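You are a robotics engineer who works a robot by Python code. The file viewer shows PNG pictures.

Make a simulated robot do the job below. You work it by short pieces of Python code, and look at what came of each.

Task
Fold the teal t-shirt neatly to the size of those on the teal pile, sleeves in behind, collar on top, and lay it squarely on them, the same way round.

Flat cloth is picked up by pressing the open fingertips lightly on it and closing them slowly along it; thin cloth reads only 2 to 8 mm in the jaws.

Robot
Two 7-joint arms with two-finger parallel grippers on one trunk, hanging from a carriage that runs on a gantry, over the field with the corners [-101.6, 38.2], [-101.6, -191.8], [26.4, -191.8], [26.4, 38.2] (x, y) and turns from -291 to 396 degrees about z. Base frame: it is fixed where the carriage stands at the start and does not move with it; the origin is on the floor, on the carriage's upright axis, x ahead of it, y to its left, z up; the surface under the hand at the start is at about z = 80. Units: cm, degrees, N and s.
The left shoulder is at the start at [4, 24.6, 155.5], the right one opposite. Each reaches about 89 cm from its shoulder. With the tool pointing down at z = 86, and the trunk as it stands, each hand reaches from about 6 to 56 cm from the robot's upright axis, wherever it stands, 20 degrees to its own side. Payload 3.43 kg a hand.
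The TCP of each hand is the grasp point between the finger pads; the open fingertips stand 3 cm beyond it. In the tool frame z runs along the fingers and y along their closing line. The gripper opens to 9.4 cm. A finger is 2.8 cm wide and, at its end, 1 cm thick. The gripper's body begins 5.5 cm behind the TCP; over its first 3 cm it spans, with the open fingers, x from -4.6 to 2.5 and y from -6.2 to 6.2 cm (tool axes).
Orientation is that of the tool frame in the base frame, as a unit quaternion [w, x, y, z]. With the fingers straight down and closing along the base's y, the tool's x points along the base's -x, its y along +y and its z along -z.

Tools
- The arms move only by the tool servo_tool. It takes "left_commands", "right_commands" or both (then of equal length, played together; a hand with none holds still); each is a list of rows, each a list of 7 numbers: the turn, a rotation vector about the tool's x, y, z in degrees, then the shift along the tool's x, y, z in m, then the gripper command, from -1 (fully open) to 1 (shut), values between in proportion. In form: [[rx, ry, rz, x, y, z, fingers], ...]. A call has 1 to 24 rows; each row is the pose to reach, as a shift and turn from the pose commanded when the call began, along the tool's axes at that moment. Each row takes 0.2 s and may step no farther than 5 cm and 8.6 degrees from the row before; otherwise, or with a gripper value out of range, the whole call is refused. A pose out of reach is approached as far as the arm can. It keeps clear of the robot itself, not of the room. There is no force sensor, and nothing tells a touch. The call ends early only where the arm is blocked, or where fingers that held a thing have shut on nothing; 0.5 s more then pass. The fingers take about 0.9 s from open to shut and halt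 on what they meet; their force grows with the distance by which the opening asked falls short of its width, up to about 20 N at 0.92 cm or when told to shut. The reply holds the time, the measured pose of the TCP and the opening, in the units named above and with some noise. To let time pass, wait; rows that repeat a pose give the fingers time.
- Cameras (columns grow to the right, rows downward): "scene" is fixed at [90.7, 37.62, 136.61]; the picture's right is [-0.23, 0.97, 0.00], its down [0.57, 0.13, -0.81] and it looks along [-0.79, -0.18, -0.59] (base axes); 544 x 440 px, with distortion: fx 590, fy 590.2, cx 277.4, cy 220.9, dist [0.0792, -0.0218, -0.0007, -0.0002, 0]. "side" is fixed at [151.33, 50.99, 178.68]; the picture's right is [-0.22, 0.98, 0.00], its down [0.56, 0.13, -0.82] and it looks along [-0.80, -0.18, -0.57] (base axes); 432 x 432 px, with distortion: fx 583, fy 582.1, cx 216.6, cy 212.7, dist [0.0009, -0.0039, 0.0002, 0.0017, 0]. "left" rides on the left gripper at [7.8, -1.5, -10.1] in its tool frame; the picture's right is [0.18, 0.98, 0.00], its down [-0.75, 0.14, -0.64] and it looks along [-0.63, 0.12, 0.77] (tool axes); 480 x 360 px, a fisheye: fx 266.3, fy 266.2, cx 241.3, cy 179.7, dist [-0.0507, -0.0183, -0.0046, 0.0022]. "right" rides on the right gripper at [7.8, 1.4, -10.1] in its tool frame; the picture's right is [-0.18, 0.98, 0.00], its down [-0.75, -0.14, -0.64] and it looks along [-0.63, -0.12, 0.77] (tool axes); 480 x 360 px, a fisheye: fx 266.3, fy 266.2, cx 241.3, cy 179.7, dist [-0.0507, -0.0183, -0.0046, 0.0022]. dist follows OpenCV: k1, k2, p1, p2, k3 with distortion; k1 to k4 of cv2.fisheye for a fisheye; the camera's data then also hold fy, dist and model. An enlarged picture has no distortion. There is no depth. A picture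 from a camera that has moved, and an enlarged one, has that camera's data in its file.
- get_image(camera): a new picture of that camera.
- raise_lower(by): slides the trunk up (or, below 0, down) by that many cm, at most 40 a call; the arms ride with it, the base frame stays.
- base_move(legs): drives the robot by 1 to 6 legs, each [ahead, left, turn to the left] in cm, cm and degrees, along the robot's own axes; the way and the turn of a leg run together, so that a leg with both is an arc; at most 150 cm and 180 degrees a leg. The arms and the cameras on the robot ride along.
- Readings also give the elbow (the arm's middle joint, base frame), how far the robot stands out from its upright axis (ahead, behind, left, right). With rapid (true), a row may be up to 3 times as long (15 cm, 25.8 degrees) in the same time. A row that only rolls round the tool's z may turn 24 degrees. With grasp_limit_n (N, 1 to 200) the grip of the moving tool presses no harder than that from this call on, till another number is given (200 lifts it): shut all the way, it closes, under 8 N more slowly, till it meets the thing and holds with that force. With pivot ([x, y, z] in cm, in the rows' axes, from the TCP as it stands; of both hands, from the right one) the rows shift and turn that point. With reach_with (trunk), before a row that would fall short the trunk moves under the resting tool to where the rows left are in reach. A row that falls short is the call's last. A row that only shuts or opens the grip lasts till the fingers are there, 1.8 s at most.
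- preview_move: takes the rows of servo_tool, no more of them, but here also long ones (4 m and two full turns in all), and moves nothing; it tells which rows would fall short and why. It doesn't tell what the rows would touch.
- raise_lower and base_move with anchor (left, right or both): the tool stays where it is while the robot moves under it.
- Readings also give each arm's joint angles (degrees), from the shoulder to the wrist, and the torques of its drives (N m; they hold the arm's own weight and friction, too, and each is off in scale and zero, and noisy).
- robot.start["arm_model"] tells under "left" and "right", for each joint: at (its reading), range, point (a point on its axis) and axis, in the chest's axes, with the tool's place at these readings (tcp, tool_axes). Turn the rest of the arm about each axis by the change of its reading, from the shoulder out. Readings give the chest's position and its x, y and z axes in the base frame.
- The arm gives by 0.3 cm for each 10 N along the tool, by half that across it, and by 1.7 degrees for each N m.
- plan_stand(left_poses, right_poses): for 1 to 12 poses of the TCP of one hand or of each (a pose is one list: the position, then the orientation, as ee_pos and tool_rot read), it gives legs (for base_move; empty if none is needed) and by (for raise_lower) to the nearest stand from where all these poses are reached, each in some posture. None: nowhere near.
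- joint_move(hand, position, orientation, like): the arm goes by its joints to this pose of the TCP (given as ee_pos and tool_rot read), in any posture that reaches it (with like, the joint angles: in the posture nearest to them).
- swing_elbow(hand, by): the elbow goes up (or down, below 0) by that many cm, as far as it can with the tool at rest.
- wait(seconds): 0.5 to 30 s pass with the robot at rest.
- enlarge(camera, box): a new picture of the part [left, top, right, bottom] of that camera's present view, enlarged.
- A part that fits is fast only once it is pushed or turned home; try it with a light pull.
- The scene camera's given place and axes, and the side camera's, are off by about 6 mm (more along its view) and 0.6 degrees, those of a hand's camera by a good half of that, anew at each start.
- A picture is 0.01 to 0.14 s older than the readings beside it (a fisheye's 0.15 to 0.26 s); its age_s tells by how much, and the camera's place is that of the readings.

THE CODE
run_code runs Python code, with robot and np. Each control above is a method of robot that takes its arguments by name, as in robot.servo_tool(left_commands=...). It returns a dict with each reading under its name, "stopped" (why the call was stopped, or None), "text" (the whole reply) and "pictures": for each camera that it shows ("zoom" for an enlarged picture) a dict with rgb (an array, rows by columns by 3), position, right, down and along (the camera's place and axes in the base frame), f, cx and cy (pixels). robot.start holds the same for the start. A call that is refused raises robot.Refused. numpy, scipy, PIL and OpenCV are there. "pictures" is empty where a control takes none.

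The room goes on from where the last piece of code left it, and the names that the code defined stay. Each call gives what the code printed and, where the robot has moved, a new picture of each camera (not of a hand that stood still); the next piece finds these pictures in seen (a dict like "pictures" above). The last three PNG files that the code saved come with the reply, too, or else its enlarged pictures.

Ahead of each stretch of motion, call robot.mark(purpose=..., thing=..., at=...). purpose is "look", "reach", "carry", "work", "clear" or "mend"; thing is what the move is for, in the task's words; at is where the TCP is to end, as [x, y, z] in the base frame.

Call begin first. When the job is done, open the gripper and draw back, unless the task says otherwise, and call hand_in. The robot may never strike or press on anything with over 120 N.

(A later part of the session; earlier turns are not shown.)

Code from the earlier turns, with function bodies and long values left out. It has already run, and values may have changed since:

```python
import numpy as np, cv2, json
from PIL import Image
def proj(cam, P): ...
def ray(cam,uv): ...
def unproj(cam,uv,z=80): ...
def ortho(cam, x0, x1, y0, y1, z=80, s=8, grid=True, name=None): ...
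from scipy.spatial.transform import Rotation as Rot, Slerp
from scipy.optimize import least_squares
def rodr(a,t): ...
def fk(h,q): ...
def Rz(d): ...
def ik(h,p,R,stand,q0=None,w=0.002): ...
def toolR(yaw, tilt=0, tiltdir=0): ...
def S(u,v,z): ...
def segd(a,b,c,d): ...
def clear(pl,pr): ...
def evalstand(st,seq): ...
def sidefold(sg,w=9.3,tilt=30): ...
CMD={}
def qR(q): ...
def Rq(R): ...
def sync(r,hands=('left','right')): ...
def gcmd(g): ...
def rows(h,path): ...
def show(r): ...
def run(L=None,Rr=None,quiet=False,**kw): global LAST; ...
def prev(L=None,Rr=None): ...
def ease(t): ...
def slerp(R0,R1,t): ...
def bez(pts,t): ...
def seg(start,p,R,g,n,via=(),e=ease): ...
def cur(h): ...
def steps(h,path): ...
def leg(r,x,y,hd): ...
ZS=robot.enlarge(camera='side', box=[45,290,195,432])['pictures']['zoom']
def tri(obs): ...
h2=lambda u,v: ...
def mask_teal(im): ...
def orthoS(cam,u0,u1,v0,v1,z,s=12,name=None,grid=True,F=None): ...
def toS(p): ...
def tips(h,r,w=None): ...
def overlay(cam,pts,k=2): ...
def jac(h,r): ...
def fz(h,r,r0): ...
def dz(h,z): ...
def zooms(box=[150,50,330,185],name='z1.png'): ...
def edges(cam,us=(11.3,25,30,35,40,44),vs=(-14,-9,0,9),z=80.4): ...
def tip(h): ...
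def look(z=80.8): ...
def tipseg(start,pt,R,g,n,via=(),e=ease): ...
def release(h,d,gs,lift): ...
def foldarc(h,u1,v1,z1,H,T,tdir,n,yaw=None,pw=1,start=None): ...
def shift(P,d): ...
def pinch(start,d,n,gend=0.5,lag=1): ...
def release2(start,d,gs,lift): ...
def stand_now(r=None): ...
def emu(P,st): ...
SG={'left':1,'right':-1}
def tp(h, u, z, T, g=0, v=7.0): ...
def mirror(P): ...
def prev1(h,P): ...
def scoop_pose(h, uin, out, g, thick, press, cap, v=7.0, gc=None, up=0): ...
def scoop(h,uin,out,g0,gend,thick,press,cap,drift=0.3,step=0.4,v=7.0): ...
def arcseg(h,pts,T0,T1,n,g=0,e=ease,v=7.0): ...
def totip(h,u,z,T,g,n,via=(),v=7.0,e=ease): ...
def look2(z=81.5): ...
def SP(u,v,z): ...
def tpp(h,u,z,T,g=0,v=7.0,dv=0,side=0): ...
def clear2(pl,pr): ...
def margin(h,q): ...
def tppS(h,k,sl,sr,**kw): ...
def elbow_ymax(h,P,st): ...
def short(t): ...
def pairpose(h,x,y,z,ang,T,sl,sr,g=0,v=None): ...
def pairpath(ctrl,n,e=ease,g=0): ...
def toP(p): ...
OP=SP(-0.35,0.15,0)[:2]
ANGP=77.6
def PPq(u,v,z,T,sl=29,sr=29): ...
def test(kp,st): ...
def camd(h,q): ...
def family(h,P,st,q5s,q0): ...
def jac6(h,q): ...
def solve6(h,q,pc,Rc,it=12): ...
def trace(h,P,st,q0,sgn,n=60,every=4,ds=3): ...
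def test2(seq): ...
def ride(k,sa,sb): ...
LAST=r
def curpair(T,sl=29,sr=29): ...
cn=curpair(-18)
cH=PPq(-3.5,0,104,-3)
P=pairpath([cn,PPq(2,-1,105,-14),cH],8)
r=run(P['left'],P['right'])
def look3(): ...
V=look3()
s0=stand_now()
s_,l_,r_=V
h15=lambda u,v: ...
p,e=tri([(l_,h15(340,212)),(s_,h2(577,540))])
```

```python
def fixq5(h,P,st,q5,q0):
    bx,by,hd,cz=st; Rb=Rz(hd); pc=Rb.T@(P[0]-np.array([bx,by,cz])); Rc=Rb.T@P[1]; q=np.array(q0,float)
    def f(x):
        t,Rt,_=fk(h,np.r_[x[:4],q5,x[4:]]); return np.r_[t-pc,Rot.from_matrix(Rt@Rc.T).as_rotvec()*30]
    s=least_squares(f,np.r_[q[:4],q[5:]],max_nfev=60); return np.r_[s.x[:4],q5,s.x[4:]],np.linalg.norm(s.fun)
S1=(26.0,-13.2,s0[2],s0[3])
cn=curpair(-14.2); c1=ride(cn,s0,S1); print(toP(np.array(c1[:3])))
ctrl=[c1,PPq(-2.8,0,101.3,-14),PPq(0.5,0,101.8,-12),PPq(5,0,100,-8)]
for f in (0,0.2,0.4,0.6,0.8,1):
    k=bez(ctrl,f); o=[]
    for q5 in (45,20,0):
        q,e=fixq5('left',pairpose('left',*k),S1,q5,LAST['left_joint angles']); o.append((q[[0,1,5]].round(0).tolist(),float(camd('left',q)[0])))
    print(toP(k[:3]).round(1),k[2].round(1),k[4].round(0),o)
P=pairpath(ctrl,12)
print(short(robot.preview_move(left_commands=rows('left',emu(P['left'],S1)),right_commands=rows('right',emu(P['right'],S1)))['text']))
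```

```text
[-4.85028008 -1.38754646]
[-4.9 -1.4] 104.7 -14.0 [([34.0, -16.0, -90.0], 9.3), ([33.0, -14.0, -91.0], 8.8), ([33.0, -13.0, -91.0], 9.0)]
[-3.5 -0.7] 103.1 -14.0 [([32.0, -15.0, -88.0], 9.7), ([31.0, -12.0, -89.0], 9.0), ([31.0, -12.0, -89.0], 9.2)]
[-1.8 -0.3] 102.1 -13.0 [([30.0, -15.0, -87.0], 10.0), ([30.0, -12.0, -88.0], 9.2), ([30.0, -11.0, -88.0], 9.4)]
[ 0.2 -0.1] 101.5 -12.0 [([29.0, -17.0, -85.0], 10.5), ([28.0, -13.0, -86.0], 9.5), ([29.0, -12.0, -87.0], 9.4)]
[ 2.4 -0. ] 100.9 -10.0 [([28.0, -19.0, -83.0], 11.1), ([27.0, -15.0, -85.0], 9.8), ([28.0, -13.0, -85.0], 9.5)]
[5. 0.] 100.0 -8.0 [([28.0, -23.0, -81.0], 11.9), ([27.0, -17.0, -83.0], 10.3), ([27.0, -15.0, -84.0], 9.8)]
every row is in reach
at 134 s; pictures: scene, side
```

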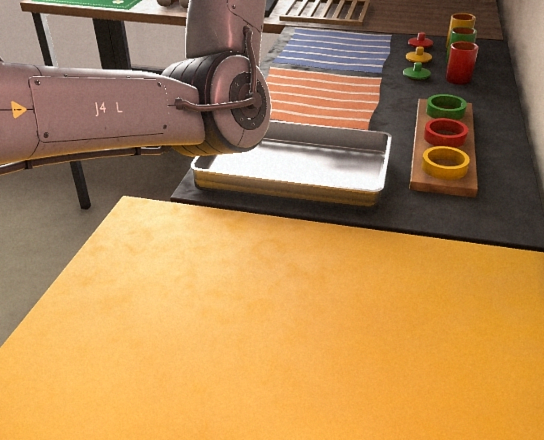

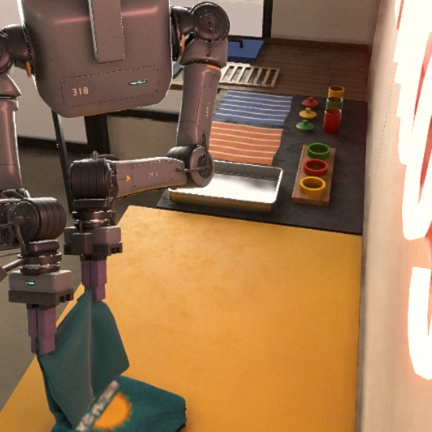

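```python
for S1,Ts in [((26.0,-13.2,s0[2],s0[3]),(-19,-22,-22)),((26.0,-15.2,s0[2],s0[3]),(-19,-20,-20)),((26.0,-15.2,s0[2],s0[3]),(-18,-18,-16))]:
    c1=ride(cn,s0,S1); print(S1,Ts,toP(np.array(c1[:3])).round(1))
    ctrl=[c1,PPq(-3.5,0,101.8,Ts[0]),PPq(0.5,0,101.8,Ts[1]),PPq(5,0,100,Ts[2])]
    for f in (0.2,0.4,0.6,0.8,1):
        k=bez(ctrl,f); o=[]
        for q5 in (45,20,0,-30):
            q,e=fixq5('left',pairpose('left',*k),S1,q5,LAST['left_joint angles']); o.append((q[[0,1,5]].round(0).tolist(),float(camd('left',q)[0])))
        print('  ',toP(k[:3]).round(1),k[2].round(1),k[4].round(0),o)
    P=pairpath(ctrl,12)
    print(short(robot.preview_move(left_commands=rows('left',emu(P['left'],S1)),right_commands=rows('right',emu(P['right'],S1)))['text']))
```

```text
(26.0, -13.2, np.float64(34.303445032502), 134.77) (-19, -22, -22) [-4.9 -1.4]
   [-3.7 -0.7] 103.3 -17.0 [([35.0, -13.0, -89.0], 9.3), ([34.0, -11.0, -90.0], 8.9), ([33.0, -10.0, -90.0], 9.3), ([35.0, -11.0, -90.0], 10.7)]
   [-2.1 -0.3] 102.3 -19.0 [([35.0, -11.0, -88.0], 9.4), ([35.0, -8.0, -89.0], 9.1), ([35.0, -8.0, -89.0], 9.5), ([36.0, -8.0, -89.0], 11.1)]
   [-0.  -0.1] 101.6 -21.0 [([35.0, -10.0, -86.0], 9.7), ([35.0, -7.0, -87.0], 9.3), ([35.0, -6.0, -88.0], 9.7), ([37.0, -6.0, -87.0], 11.3)]
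   [ 2.4 -0. ] 100.9 -22.0 [([34.0, -10.0, -84.0], 10.1), ([35.0, -6.0, -85.0], 9.5), ([36.0, -4.0, -86.0], 9.9), ([39.0, -4.0, -85.0], 11.5)]
   [5. 0.] 100.0 -22.0 [([33.0, -11.0, -80.0], 10.8), ([34.0, -6.0, -83.0], 9.9), ([35.0, -4.0, -83.0], 10.2), ([39.0, -2.0, -82.0], 11.8)]
every row is in reach
(26.0, -15.2, np.float64(34.303445032502), 134.77) (-19, -20, -20) [-6.8 -1.8]
   [-4.7 -0.9] 103.3 -17.0 [([34.0, -13.0, -89.0], 9.4), ([33.0, -10.0, -90.0], 9.0), ([33.0, -10.0, -90.0], 9.3), ([34.0, -11.0, -89.0], 10.6)]
   [-2.5 -0.4] 102.3 -18.0 [([34.0, -11.0, -87.0], 9.7), ([33.0, -8.0, -88.0], 9.1), ([33.0, -7.0, -88.0], 9.5), ([35.0, -8.0, -88.0], 10.9)]
   [-0.1 -0.1] 101.6 -19.0 [([33.0, -11.0, -85.0], 10.0), ([33.0, -7.0, -87.0], 9.4), ([34.0, -6.0, -87.0], 9.7), ([36.0, -6.0, -86.0], 11.1)]
   [ 2.4 -0. ] 100.9 -20.0 [([32.0, -11.0, -82.0], 10.6), ([33.0, -7.0, -84.0], 9.7), ([33.0, -5.0, -85.0], 9.9), ([37.0, -4.0, -84.0], 11.3)]
   [5. 0.] 100.0 -20.0 [([31.0, -13.0, -79.0], 11.3), ([32.0, -7.0, -82.0], 10.1), ([33.0, -5.0, -82.0], 10.1), ([37.0, -2.0, -81.0], 11.6)]
every row is in reach
(26.0, -15.2, np.float64(34.303445032502), 134.77) (-18, -18, -16) [-6.8 -1.8]
   [-4.7 -0.9] 103.3 -16.0 [([34.0, -13.0, -89.0], 9.5), ([33.0, -11.0, -90.0], 9.0), ([33.0, -10.0, -90.0], 9.3), ([34.0, -11.0, -89.0], 10.6)]
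   [-2.5 -0.4] 102.3 -17.0 [([33.0, -12.0, -87.0], 9.8), ([32.0, -9.0, -88.0], 9.2), ([32.0, -8.0, -88.0], 9.4), ([34.0, -8.0, -88.0], 10.8)]
   [-0.1 -0.1] 101.6 -17.0 [([32.0, -12.0, -85.0], 10.2), ([32.0, -8.0, -86.0], 9.4), ([32.0, -7.0, -87.0], 9.6), ([34.0, -7.0, -86.0], 10.9)]
   [ 2.4 -0. ] 100.9 -17.0 [([30.0, -14.0, -82.0], 10.8), ([31.0, -9.0, -84.0], 9.7), ([31.0, -7.0, -85.0], 9.8), ([35.0, -6.0, -84.0], 11.0)]
   [5. 0.] 100.0 -16.0 [([29.0, -17.0, -79.0], 11.6), ([30.0, -11.0, -82.0], 10.2), ([31.0, -8.0, -82.0], 10.0), ([35.0, -5.0, -81.0], 11.2)]
every row is in reach
at 134 s; pictures: scene, side
```

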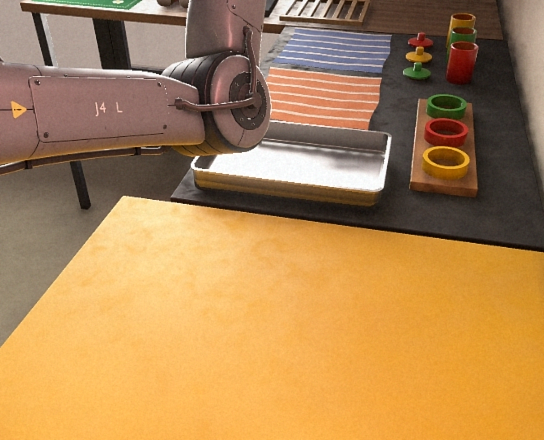

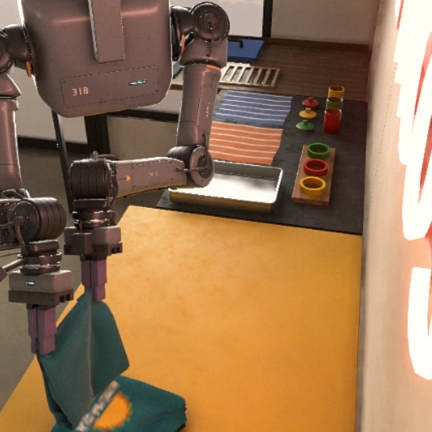

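```python
r=robot.base_move(legs=[leg(LAST,25.85,-15.25,34.2)]); LAST=r; sync(r); s0=stand_now()
cn=curpair(-14.2); print(s0,toP(np.array(cn[:3])),cn[2:4])
k1=PPq(-5.6,-0.3,102.0,-20); k2=PPq(5,0,99.6,-20)
P1=pairpath([cn,k1],4,e=lambda t:0.5*t+0.5*t*t); P2=pairpath([k1,PPq(0,0,101.5,-21),k2],10,e=lambda t:1-(0.6*(1-t)+0.4*(1-t)**2))
P={h:P1[h]+P2[h] for h in SG}
t=robot.preview_move(left_commands=rows('left',P['left']),right_commands=rows('right',P['right']))['text']; print(t)
if 'every row' in t:
    robot.mark(purpose='carry',thing='folded teal t-shirt, lay it on the teal pile',at=[float(x) for x in pairpose('left',*PPq(17.8,0,87.3,22))[0]])
    r=run(P['left'],P['right'])
V=look3()
```

```text
(26.11, -15.11, np.float64(34.344757133155866), 134.77) [-6.65480418 -1.86527145] [np.float64(104.685734746887), np.float64(75.4026597915423)]
every row is in reach
left [79.11, 13.4, 102.04] err [ 0.05  0.01 -0.03] [-0.2 -0.3 -0.1] w 0.67 q [30.5, -10.4, -42.6, 81.1, 34.7, -79.5, -31.9] tq [18.04, -8.13, 1.14, 8.21, 0.05, 0.24, -0.07] elb [35.6, 11.2, 107.6]
right [93.0, 10.21, 102.1] err [ 0.08 -0.14  0.03] [0.2 0.1 0. ] w 0.58 q [39.5, 10.8, -23.9, 75.9, -31.8, -76.5, -86.0] tq [20.17, 0.26, 4.23, 8.0, 0.87, 0.36, 0.0] elb [65.6, -24.2, 110.7]
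t 139.3 stopped None base [26.18, -15.43, 34.2] chest [26.1, -15.17, 134.77]
at 139 s; pictures: scene, right, left, side, z1.png, z2.png
```

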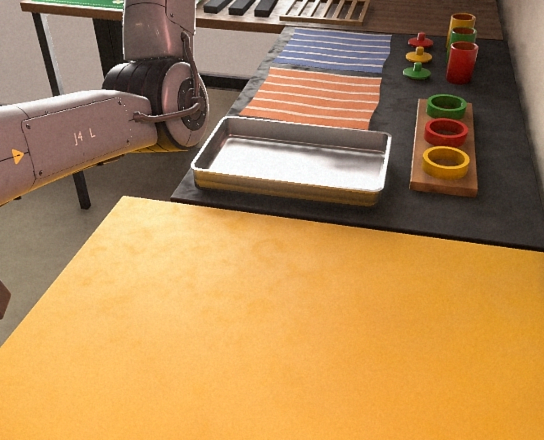

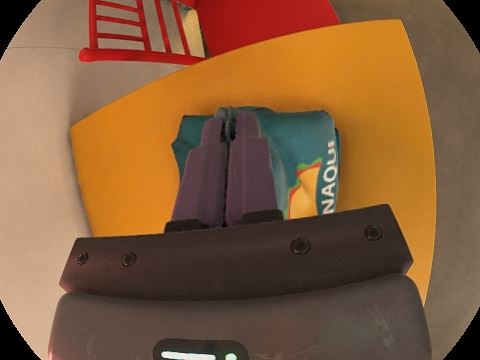

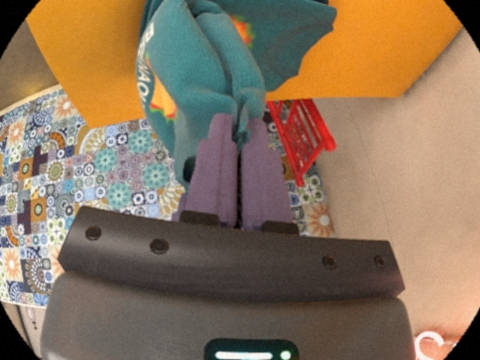

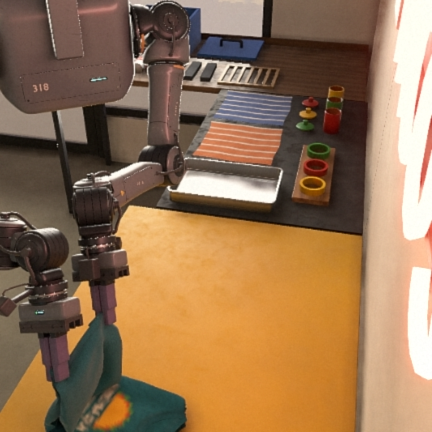

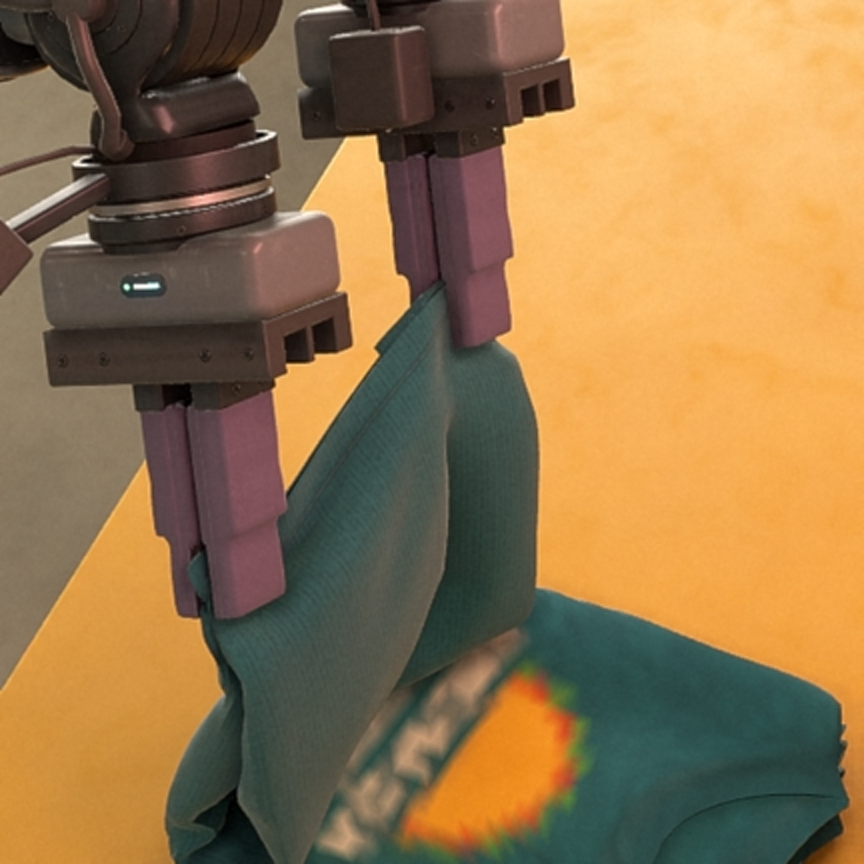

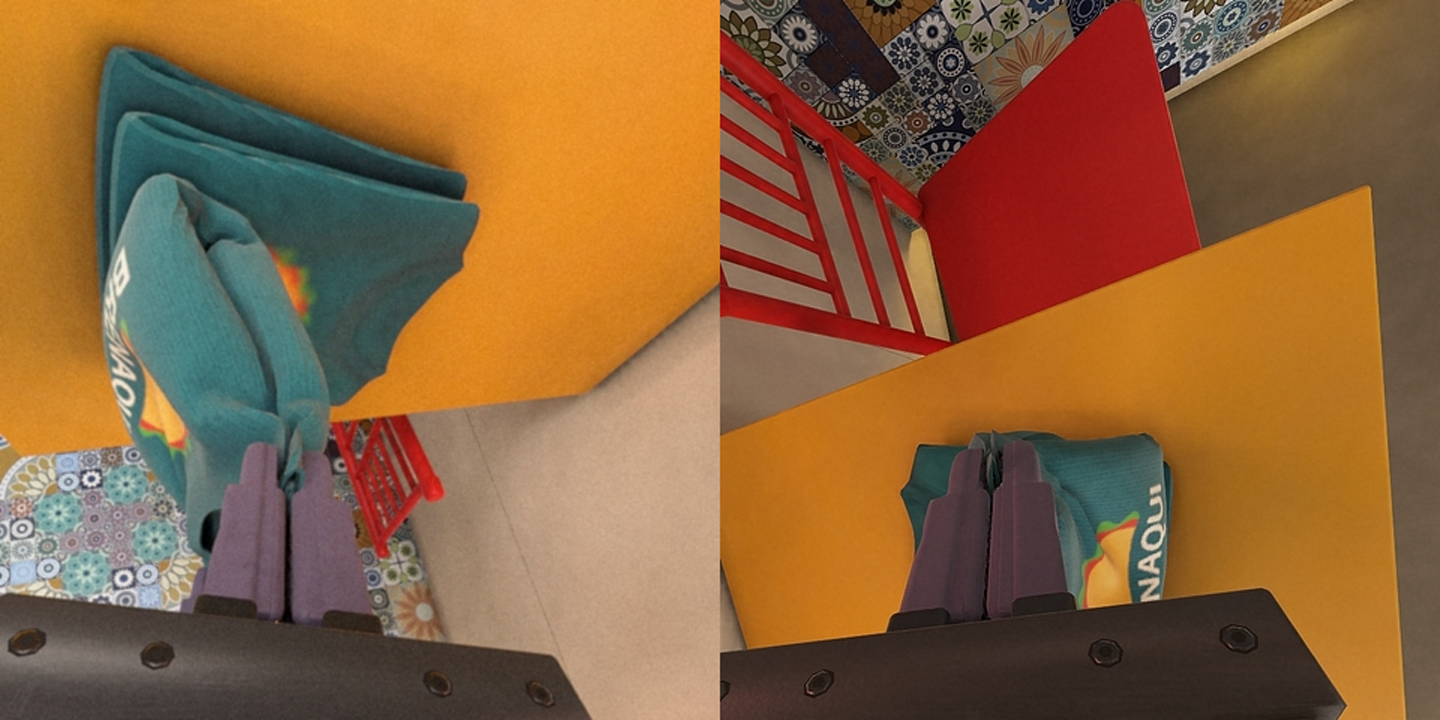

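```python
FP=(OP,ANGP); s0=stand_now()
Image.fromarray(np.hstack([orthoS(c,-6,26,-13,13,z,s=15,F=FP) for c,z in ((V[1],84),(V[1],85.3),(V[2],84),(V[2],85.3))])).save('o1.png')
def trace2(h,P,st,q0,sgn,n=60,every=4,ds=3):
    bx,by,hd,cz=st; Rb=Rz(hd); pc=Rb.T@(P[0]-np.array([bx,by,cz])); Rc=Rb.T@P[1]
    q,e=solve6(h,q0,pc,Rc,60); prevd=None
    for i in range(n):
        nv=np.linalg.svd(jac6(h,q))[2][-1]
        if prevd is None: nv=nv*np.sign(nv[4])*sgn
        elif nv@prevd<0: nv=-nv
        prevd=nv
        if i%every==0:
            t,Rt,pts=fk(h,q); print('   ',q.round(0),'elb',(Rb@pts[3]+np.array([bx,by,cz])).round(1),float(camd(h,q)[0]))
        q,e=solve6(h,q+ds*nv,pc,Rc)
trace2('left',cur('left'),s0,LAST['left_joint angles'],-1,n=60,every=5)
```

```text
[ 31. -10. -43.  81.  35. -80. -32.] elb [ 35.6  11.3 107.6] 10.7
    [ 31.  -8. -43.  82.  25. -81. -21.] elb [ 35.2  12.6 107.5] 10.2
    [ 32.  -6. -43.  83.  14. -81. -11.] elb [ 34.9  13.7 107.6] 10.1
    [ 33.  -5. -42.  84.   3. -82.  -1.] elb [ 34.8  14.7 107.7] 10.1
    [ 34.  -4. -42.  83.  -8. -82.  10.] elb [ 35.   15.6 108.1] 10.4
    [ 35.  -3. -41.  83. -18. -81.  20.] elb [ 35.3  16.4 108.6] 10.9
    [ 37.  -2. -41.  82. -29. -81.  30.] elb [ 35.8  17.3 109.3] 11.6
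    [ 40.  -1. -42.  80. -39. -79.  41.] elb [ 36.4  18.2 110.2] 12.4
    [ 43.  -0. -44.  79. -48. -77.  52.] elb [ 37.3  19.3 111.5] 13.4
    [ 47.   1. -47.  77. -56. -74.  63.] elb [ 38.2  20.6 113.1] 14.4
    [ 52.   2. -53.  75. -62. -69.  73.] elb [ 39.2  22.  115.1] 15.5
    [ 57.   3. -60.  74. -66. -63.  83.] elb [ 40.1  23.4 117.6] 16.5
at 139 s; pictures: o1.png
```

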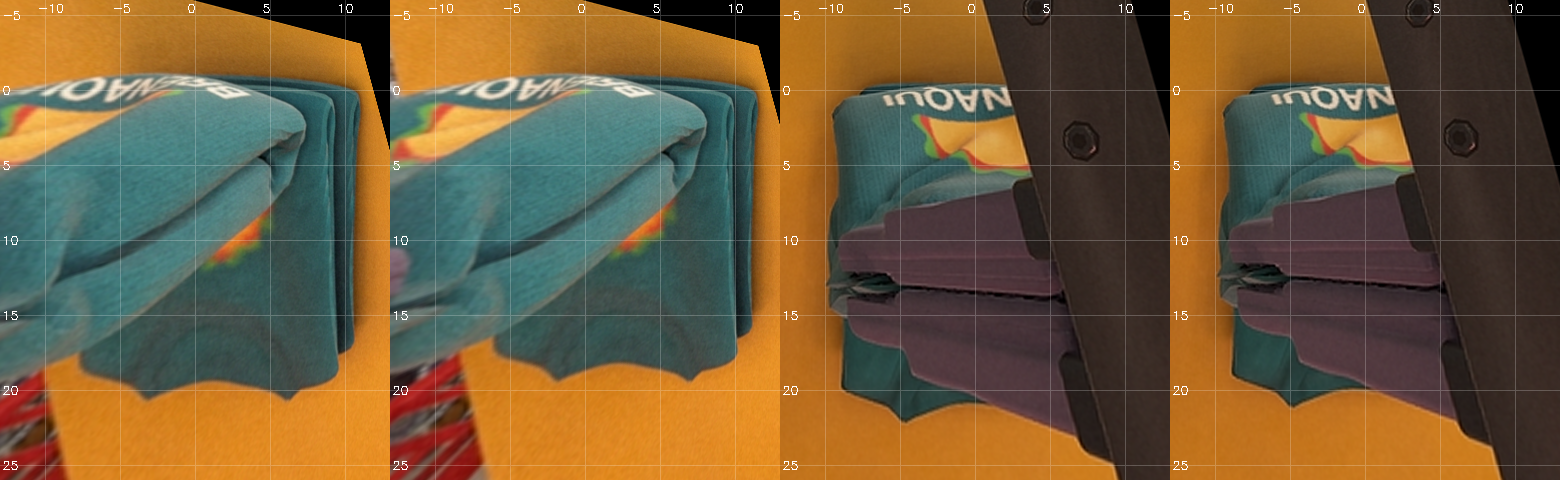

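```python
k2=PPq(5,0,99.6,-20)
for k3 in (PPq(10,0.3,96.5,-4),PPq(9,0.3,97,-10),PPq(11,0.3,95.5,-10),PPq(12,0.3,94.5,-16)):
  for S2 in ((26.2,10,34.3,134.8),(26.2,12,32,134.8)):
    A=[bez([k2,k3],f) for f in (0.25,0.5,0.75,1)]
    B=[(k3,tuple(np.array(s0)+(np.array(S2)-np.array(s0))*f)) for f in np.linspace(0.125,1,8)]
    C=[bez([k3,PPq(16,0.3,92,8),PPq(17.6,0.3,87.3,18)],f) for f in np.linspace(0.2,1,5)]+[PPq(19,0.3,87.6,18),PPq(22,0.3,89,10),PPq(24,0.3,94,0)]
    print(toP(np.array(k3[:3])).round(0),k3[4],S2,*test2([(k,s0) for k in A]+B+[(k,S2) for k in C]))
```

```text
[10.  0.] -4 (26.2, 10, 34.3, 134.8) 50 every row is in reach
[10.  0.] -4 (26.2, 12, 32, 134.8) 52 every row is in reach
[9. 0.] -10 (26.2, 10, 34.3, 134.8) 50 every row is in reach
[9. 0.] -10 (26.2, 12, 32, 134.8) 52 every row is in reach
[11.  0.] -10 (26.2, 10, 34.3, 134.8) 50 every row is in reach
[11.  0.] -10 (26.2, 12, 32, 134.8) 52 every row is in reach
[12.  0.] -16 (26.2, 10, 34.3, 134.8) 50 every row is in reach
[12.  0.] -16 (26.2, 12, 32, 134.8) 52 every row is in reach
at 139 s; pictures: scene, side
```

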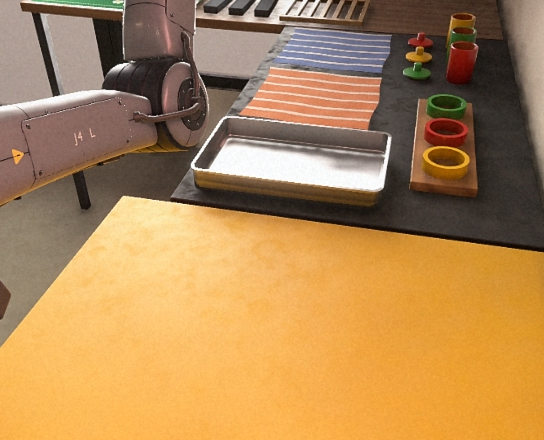

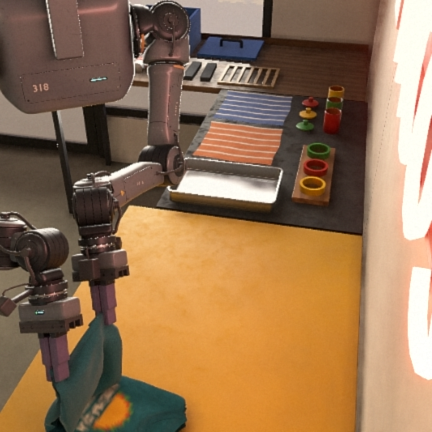

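```python
k3=PPq(11,0.4,95.4,-13)
for q5 in (35,20,0,-20):
    print(q5,fixq5('left',pairpose('left',*k3),s0,q5,LAST['left_joint angles'])[0].round(0))
P=pairpath([k2,PPq(8.3,0.2,97.9,-18),k3],9)
r=run(P['left'],P['right'])
trace2('left',cur('left'),stand_now(),LAST['left_joint angles'],-1,n=50,every=5)
V=look3()
```

```text
35 [ 28. -22. -15.  72.  35. -70. -59.]
20 [ 28. -16. -20.  74.  20. -73. -40.]
0 [ 29. -11. -23.  75.   0. -74. -18.]
-20 [ 32.  -6. -25.  74. -20. -73.   4.]
left [79.97, 19.64, 97.92] err [-0.01 -0.05 -0.04] [ 0.1  0.  -0.3] w 0.64 q [30.4, -8.4, -23.6, 74.7, -9.6, -73.9, -7.8] tq [19.36, -5.43, -0.16, 8.92, 0.33, 0.22, 0.0] elb [35.0, 13.2, 107.5]
right [93.87, 16.52, 98.05] err [ 0.02 -0.12  0.09] [0.2 0.1 0.1] w 0.58 q [52.8, 2.9, -37.5, 48.6, -21.4, -70.3, -86.0] tq [22.88, -0.88, 4.04, 7.86, 0.9, 0.26, 0.02] elb [66.7, -17.0, 116.3]
t 142.5 stopped None base [26.17, -15.43, 34.2] chest [26.1, -15.18, 134.83]
    [ 30.  -8. -24.  75.  -9. -74.  -8.] elb [ 35.   13.2 107.5] 11.1
    [ 32.  -6. -25.  74. -19. -73.   3.] elb [ 35.   14.8 108. ] 11.3
    [ 35.  -4. -27.  73. -28. -72.  14.] elb [ 35.2  16.5 108.6] 11.9
    [ 37.  -1. -30.  71. -37. -69.  25.] elb [ 35.6  18.3 109.6] 12.6
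    [ 41.   1. -35.  70. -44. -66.  36.] elb [ 36.1  20.2 110.9] 13.5
    [ 45.   4. -41.  69. -50. -61.  47.] elb [ 36.6  22.2 112.6] 14.5
    [ 50.   6. -48.  68. -53. -56.  56.] elb [ 37.2  24.  114.6] 15.5
    [ 55.   9. -57.  67. -55. -50.  65.] elb [ 37.9  25.7 116.8] 16.4
    [ 61.  10. -66.  67. -55. -44.  74.] elb [ 38.6  27.  119.3] 17.2
    [ 66.  11. -76.  67. -55. -37.  81.] elb [ 39.3  27.9 121.8] 17.8
at 143 s; pictures: scene, right, left, side, z1.png, z2.png
```

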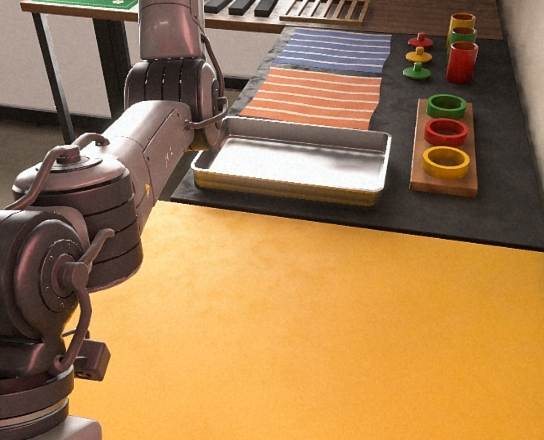

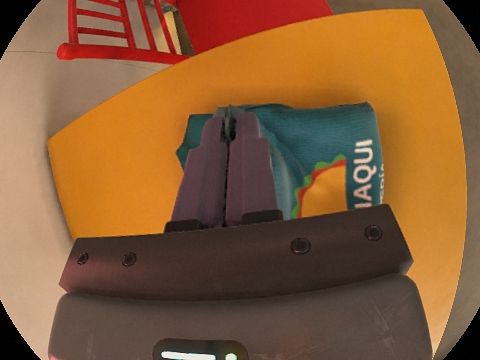

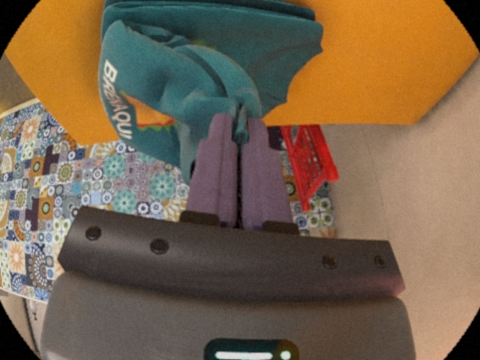

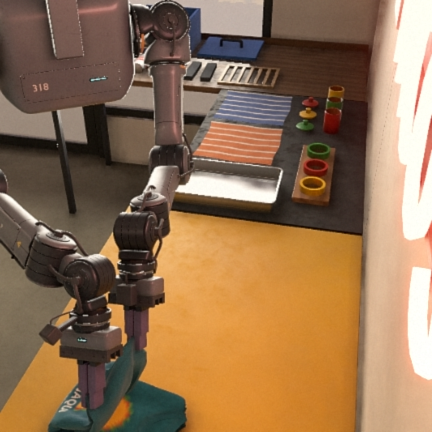

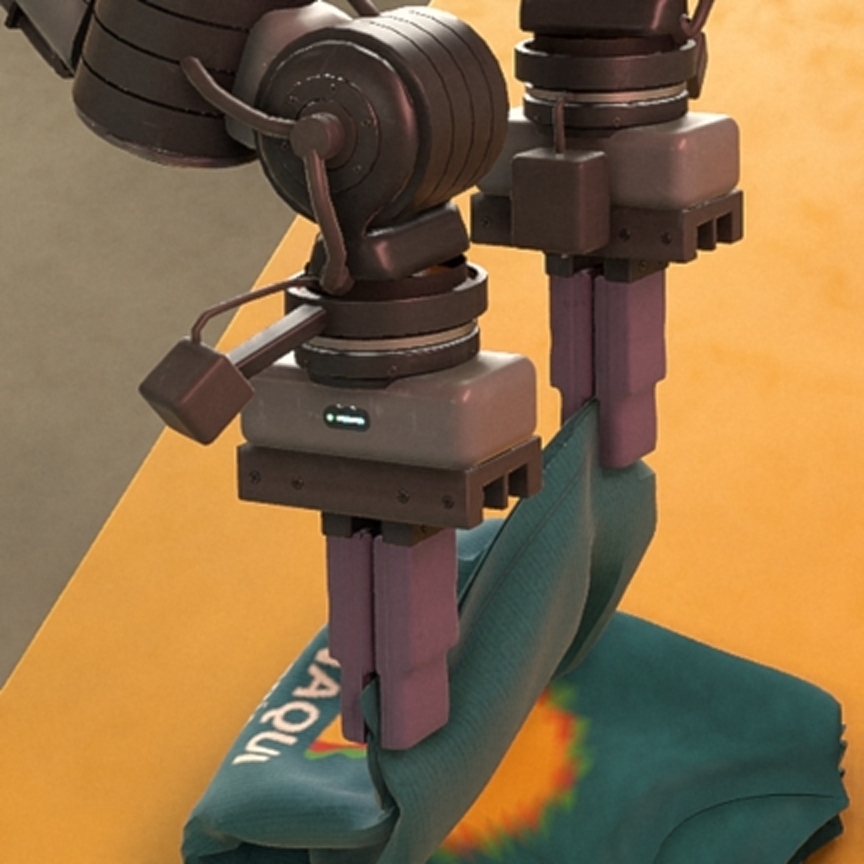

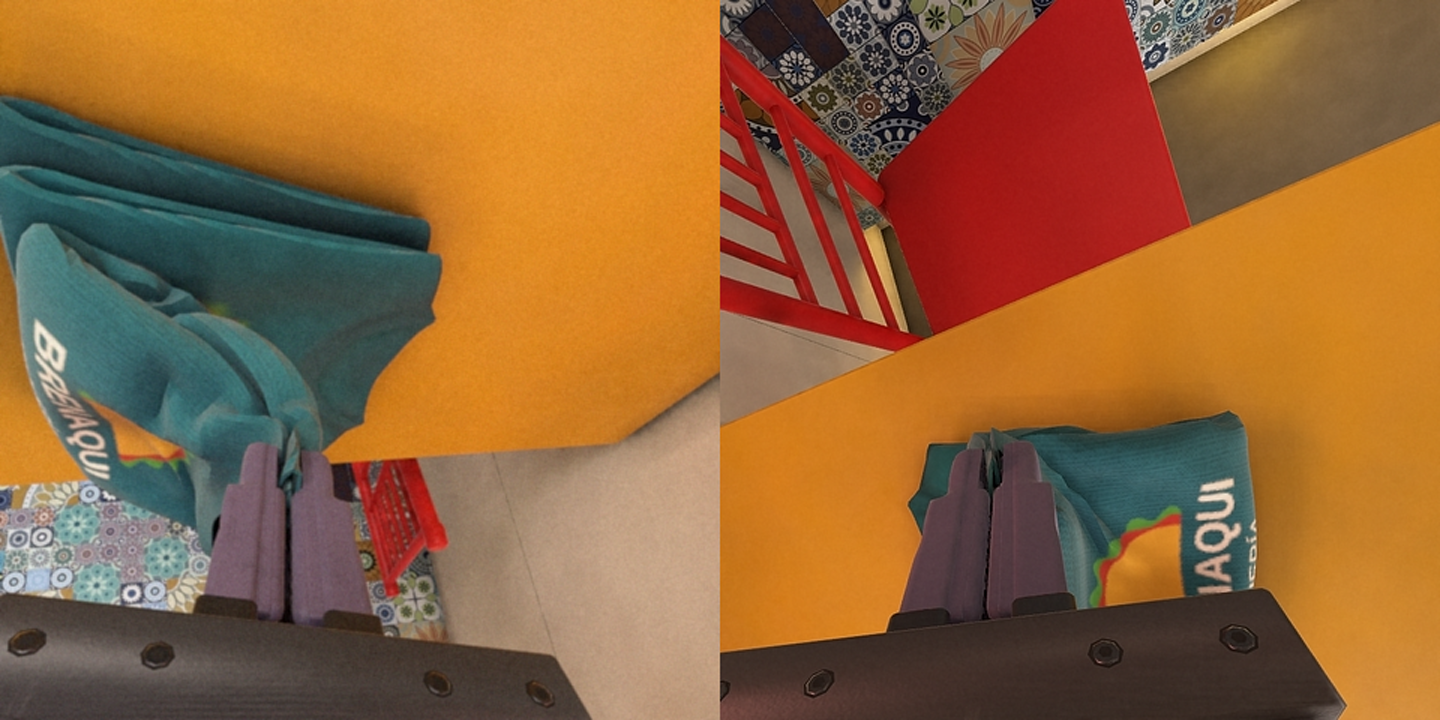

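```python
Image.fromarray(np.hstack([orthoS(c,-6,26,-13,13,z,s=15,F=FP) for c,z in ((seen['left'],84),(seen['left'],85.5),(seen['right'],84),(seen['right'],85.5))])).save('o1.png')
r=robot.base_move(legs=[leg(LAST,26.0,11,34.2)],anchor='both'); LAST=r; show(r); print(r['text'][-200:])
sync(r); s0=stand_now()
print(toP(tip('left')),toP(tip('right')),tip('left')[2],tip('right')[2])
V=look3()
```

```text
left [79.87, 19.59, 98.0] err [-0.11 -0.1   0.04] [ 0.1 -0.1 -0.4] w 0.64 q [30.4, -13.0, -49.1, 75.5, 4.0, -77.3, 4.6] tq [16.37, -10.3, 1.37, 8.37, 0.38, 0.09, -0.07] elb [35.9, 27.3, 107.8]
right [93.72, 16.46, 97.97] err [-0.13 -0.18  0.01] [0.2 0.1 0.1] w 0.58 q [28.1, 17.3, -14.2, 85.4, -37.8, -80.1, -87.4] tq [17.49, 3.09, 4.22, 7.96, 0.78, 0.15, 0.07] elb [63.1, -13.0, 107.5]
t 147.1 stopped None base [25.7, 2.56, 34.5] chest [25.79, 2.69, 134.81]
 y, heading: [25.7, 2.56, 34.5]
stands out: [67.0, 9.0, 32.0, 41.0]
chest position: [25.79, 2.69, 134.81]
chest axes: [[0.827, 0.5622, 0.0], [-0.5622, 0.827, 0.0], [0.0001, 0.0, 1.0]]
cut short: leg 1
[10.86966171  7.5782595 ] [10.80317612 -6.60635017] 95.4458343247561 95.41219491734122
at 147 s; pictures: scene, side, o1.png, z1.png, z2.png
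```

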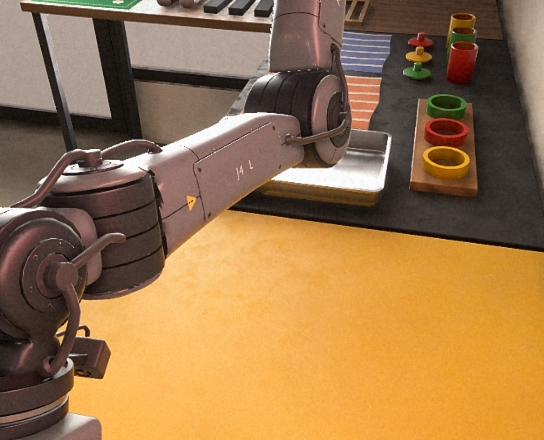

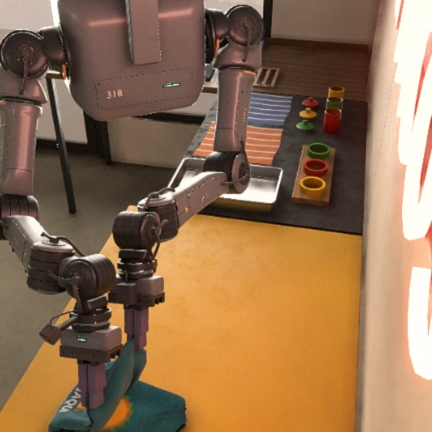

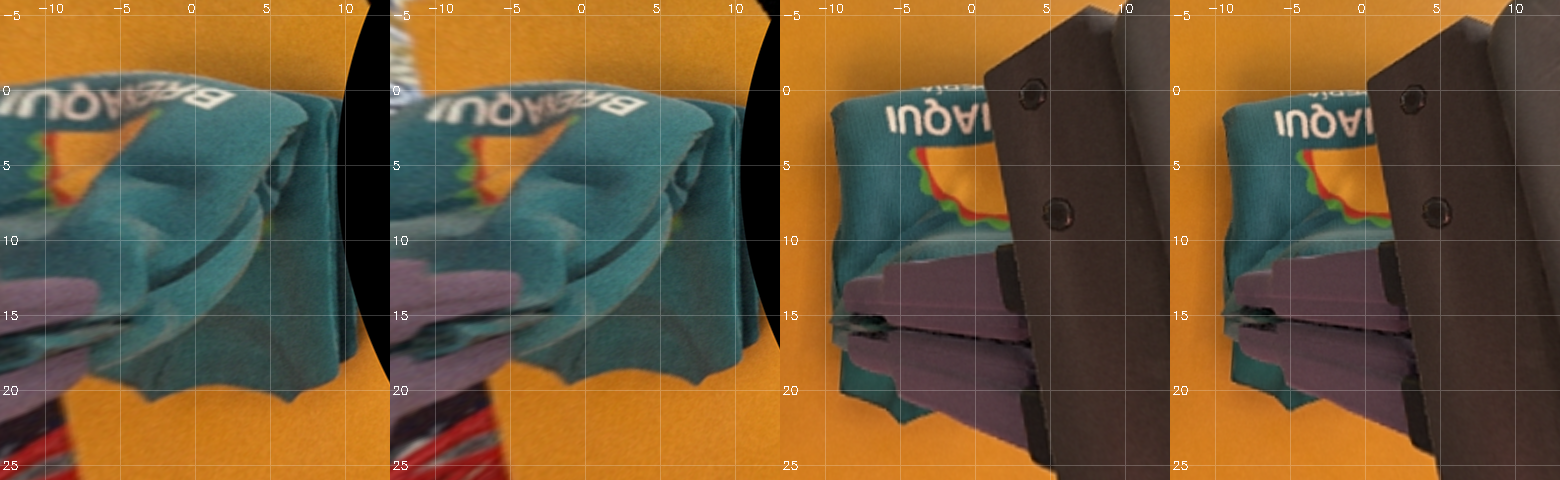

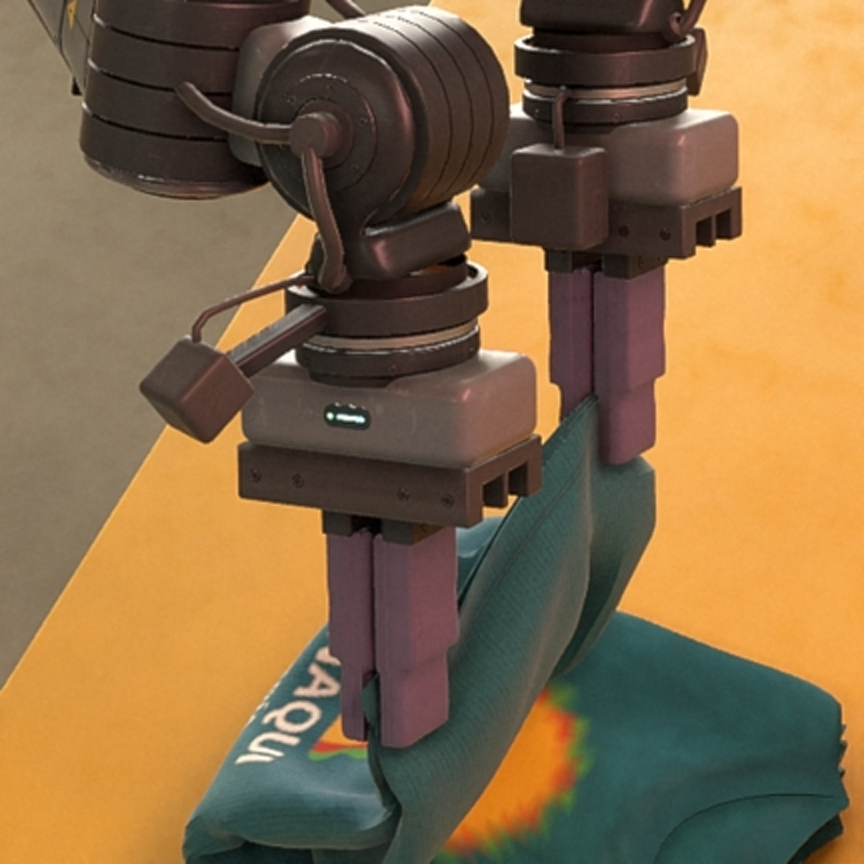

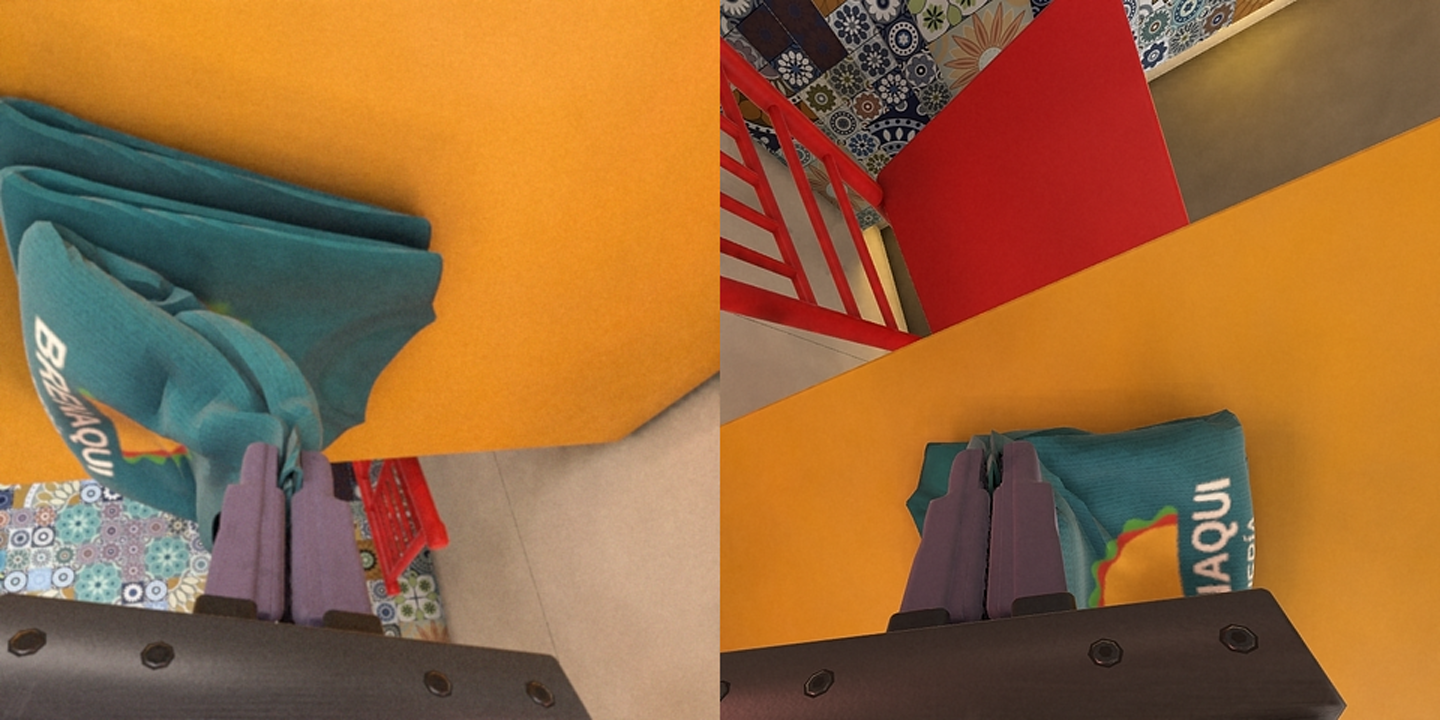

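```python
cn=curpair(-13)
for Tf,sr in ((18,29),(12,29),(8,29),(12,35),(18,36)):
    C=[bez([cn,PPq(16,0.4,92,Tf/3-6,29,sr),PPq(17.6,0.4,87.3,Tf,29,sr)],f) for f in np.linspace(0.125,1,8)]+[PPq(19,0.4,87.6,Tf,29,sr),PPq(22,0.4,89,Tf-8,29,sr),PPq(24,0.4,94,-5,29,sr)]
    print(Tf,sr,*test2([(k,s0) for k in C]))
for k in (PPq(14,0.4,92.5,-5),PPq(17.6,0.4,87.3,12)):
    for q5 in (5,-20,-40,-55):
        q,e=fixq5('left',pairpose('left',*k),s0,q5,LAST['left_joint angles']); print(q.round(0),round(e,1))
```

```text
18 29 45 right: row 8, 9, 10 (row 8: the arm is stretched; short by 1.1 cm and 3.0 degrees
12 29 45 right: row 9 (row 9: the arm is stretched; short by 0.8 cm and 0.0 degrees
8 29 45 every row is in reach
12 35 45 every row is in reach
18 36 45 right: row 8, 9, 10 (row 8: the arm is stretched; short by 0.8 cm and 2.0 degrees
[ 25. -19. -31.  71.   5. -72. -15.] 0.0
[ 30. -13. -35.  70. -20. -71.  14.] 0.0
[ 39.  -8. -43.  66. -40. -65.  41.] 0.0
[ 59.  -2. -71.  62. -55. -42.  81.] 0.5
[ 32. -31.   6.  52.   5. -70. -47.] 0.0
[ 33. -23.  -1.  51. -20. -68. -19.] 0.0
[ 38. -16. -12.  45. -40. -59.   8.] 0.0
[ 54.  -6. -50.  38. -55. -28.  48.] 0.4
at 147 s; pictures: scene, side
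```

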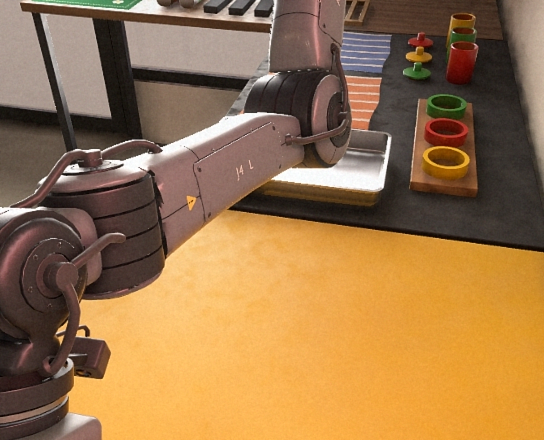

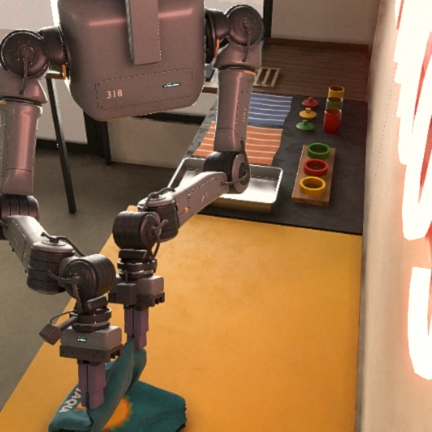

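```python
r=robot.swing_elbow(hand='left',by=5); LAST=r; show(r)
k4=PPq(17.6,0.5,88.0,11,29,32)
P=pairpath([cn,PPq(15.8,0.5,92.3,-3,29,31),k4],13)
t=robot.preview_move(left_commands=rows('left',P['left']),right_commands=rows('right',P['right']))['text']; print(t)
if 'every row' in t and r['left_joint angles'][4]<0:
    r=run(P['left'],P['right'])
V=look3()
a=robot.get_image(camera='left')['pictures']['left']; b=robot.get_image(camera='right')['pictures']['right']
Image.fromarray(np.hstack([orthoS(c,-6,26,-13,13,z,s=15,F=FP) for c,z in ((a,85.5),(b,85.5),(V[0],85.5),(ZS,83.5))])).save('o1.png')
```

```text
left [79.84, 19.57, 97.94] err [-0.03 -0.02 -0.06] [ 0.1 -0.   0. ] w 0.64 q [44.3, -8.0, -55.2, 70.5, -44.8, -70.6, 59.5] tq [18.5, -8.4, 4.77, 6.87, 0.7, -0.36, -0.09] elb [39.6, 33.1, 112.3]
right [93.65, 16.46, 97.97] err [-0.07  0.    0.  ] [-0.  0.  0.] w 0.58 q [28.1, 17.3, -14.1, 85.5, -37.8, -80.2, -87.4] tq [17.83, 3.98, 3.63, 8.11, 0.93, 0.33, 0.08] elb [63.1, -13.0, 107.5]
t 148.7 stopped None base [25.7, 2.57, 34.5] chest [25.77, 2.68, 134.77]
every row is in reach
left [81.58, 27.37, 90.42] err [ 0.02 -0.01 -0.16] [-0.  -0.2  0. ] w 0.64 q [48.9, -7.1, -39.6, 41.2, -53.3, -38.2, 40.6] tq [22.33, -5.6, 2.58, 7.51, 0.26, 0.24, -0.11] elb [40.8, 35.2, 114.6]
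right [95.28, 24.39, 90.51] err [-0.02  0.03  0.01] [-0.1  0.2  0. ] w 0.58 q [56.1, 1.0, -45.8, 29.0, -17.0, -77.5, -85.7] tq [23.02, -0.96, 2.27, 5.93, 0.96, -0.09, 0.08] elb [66.3, 2.5, 117.7]
t 152.5 stopped None base [25.7, 2.57, 34.5] chest [25.79, 2.7, 134.77]
at 153 s; pictures: scene, right, left, side, z1.png, z2.png, o1.png
```

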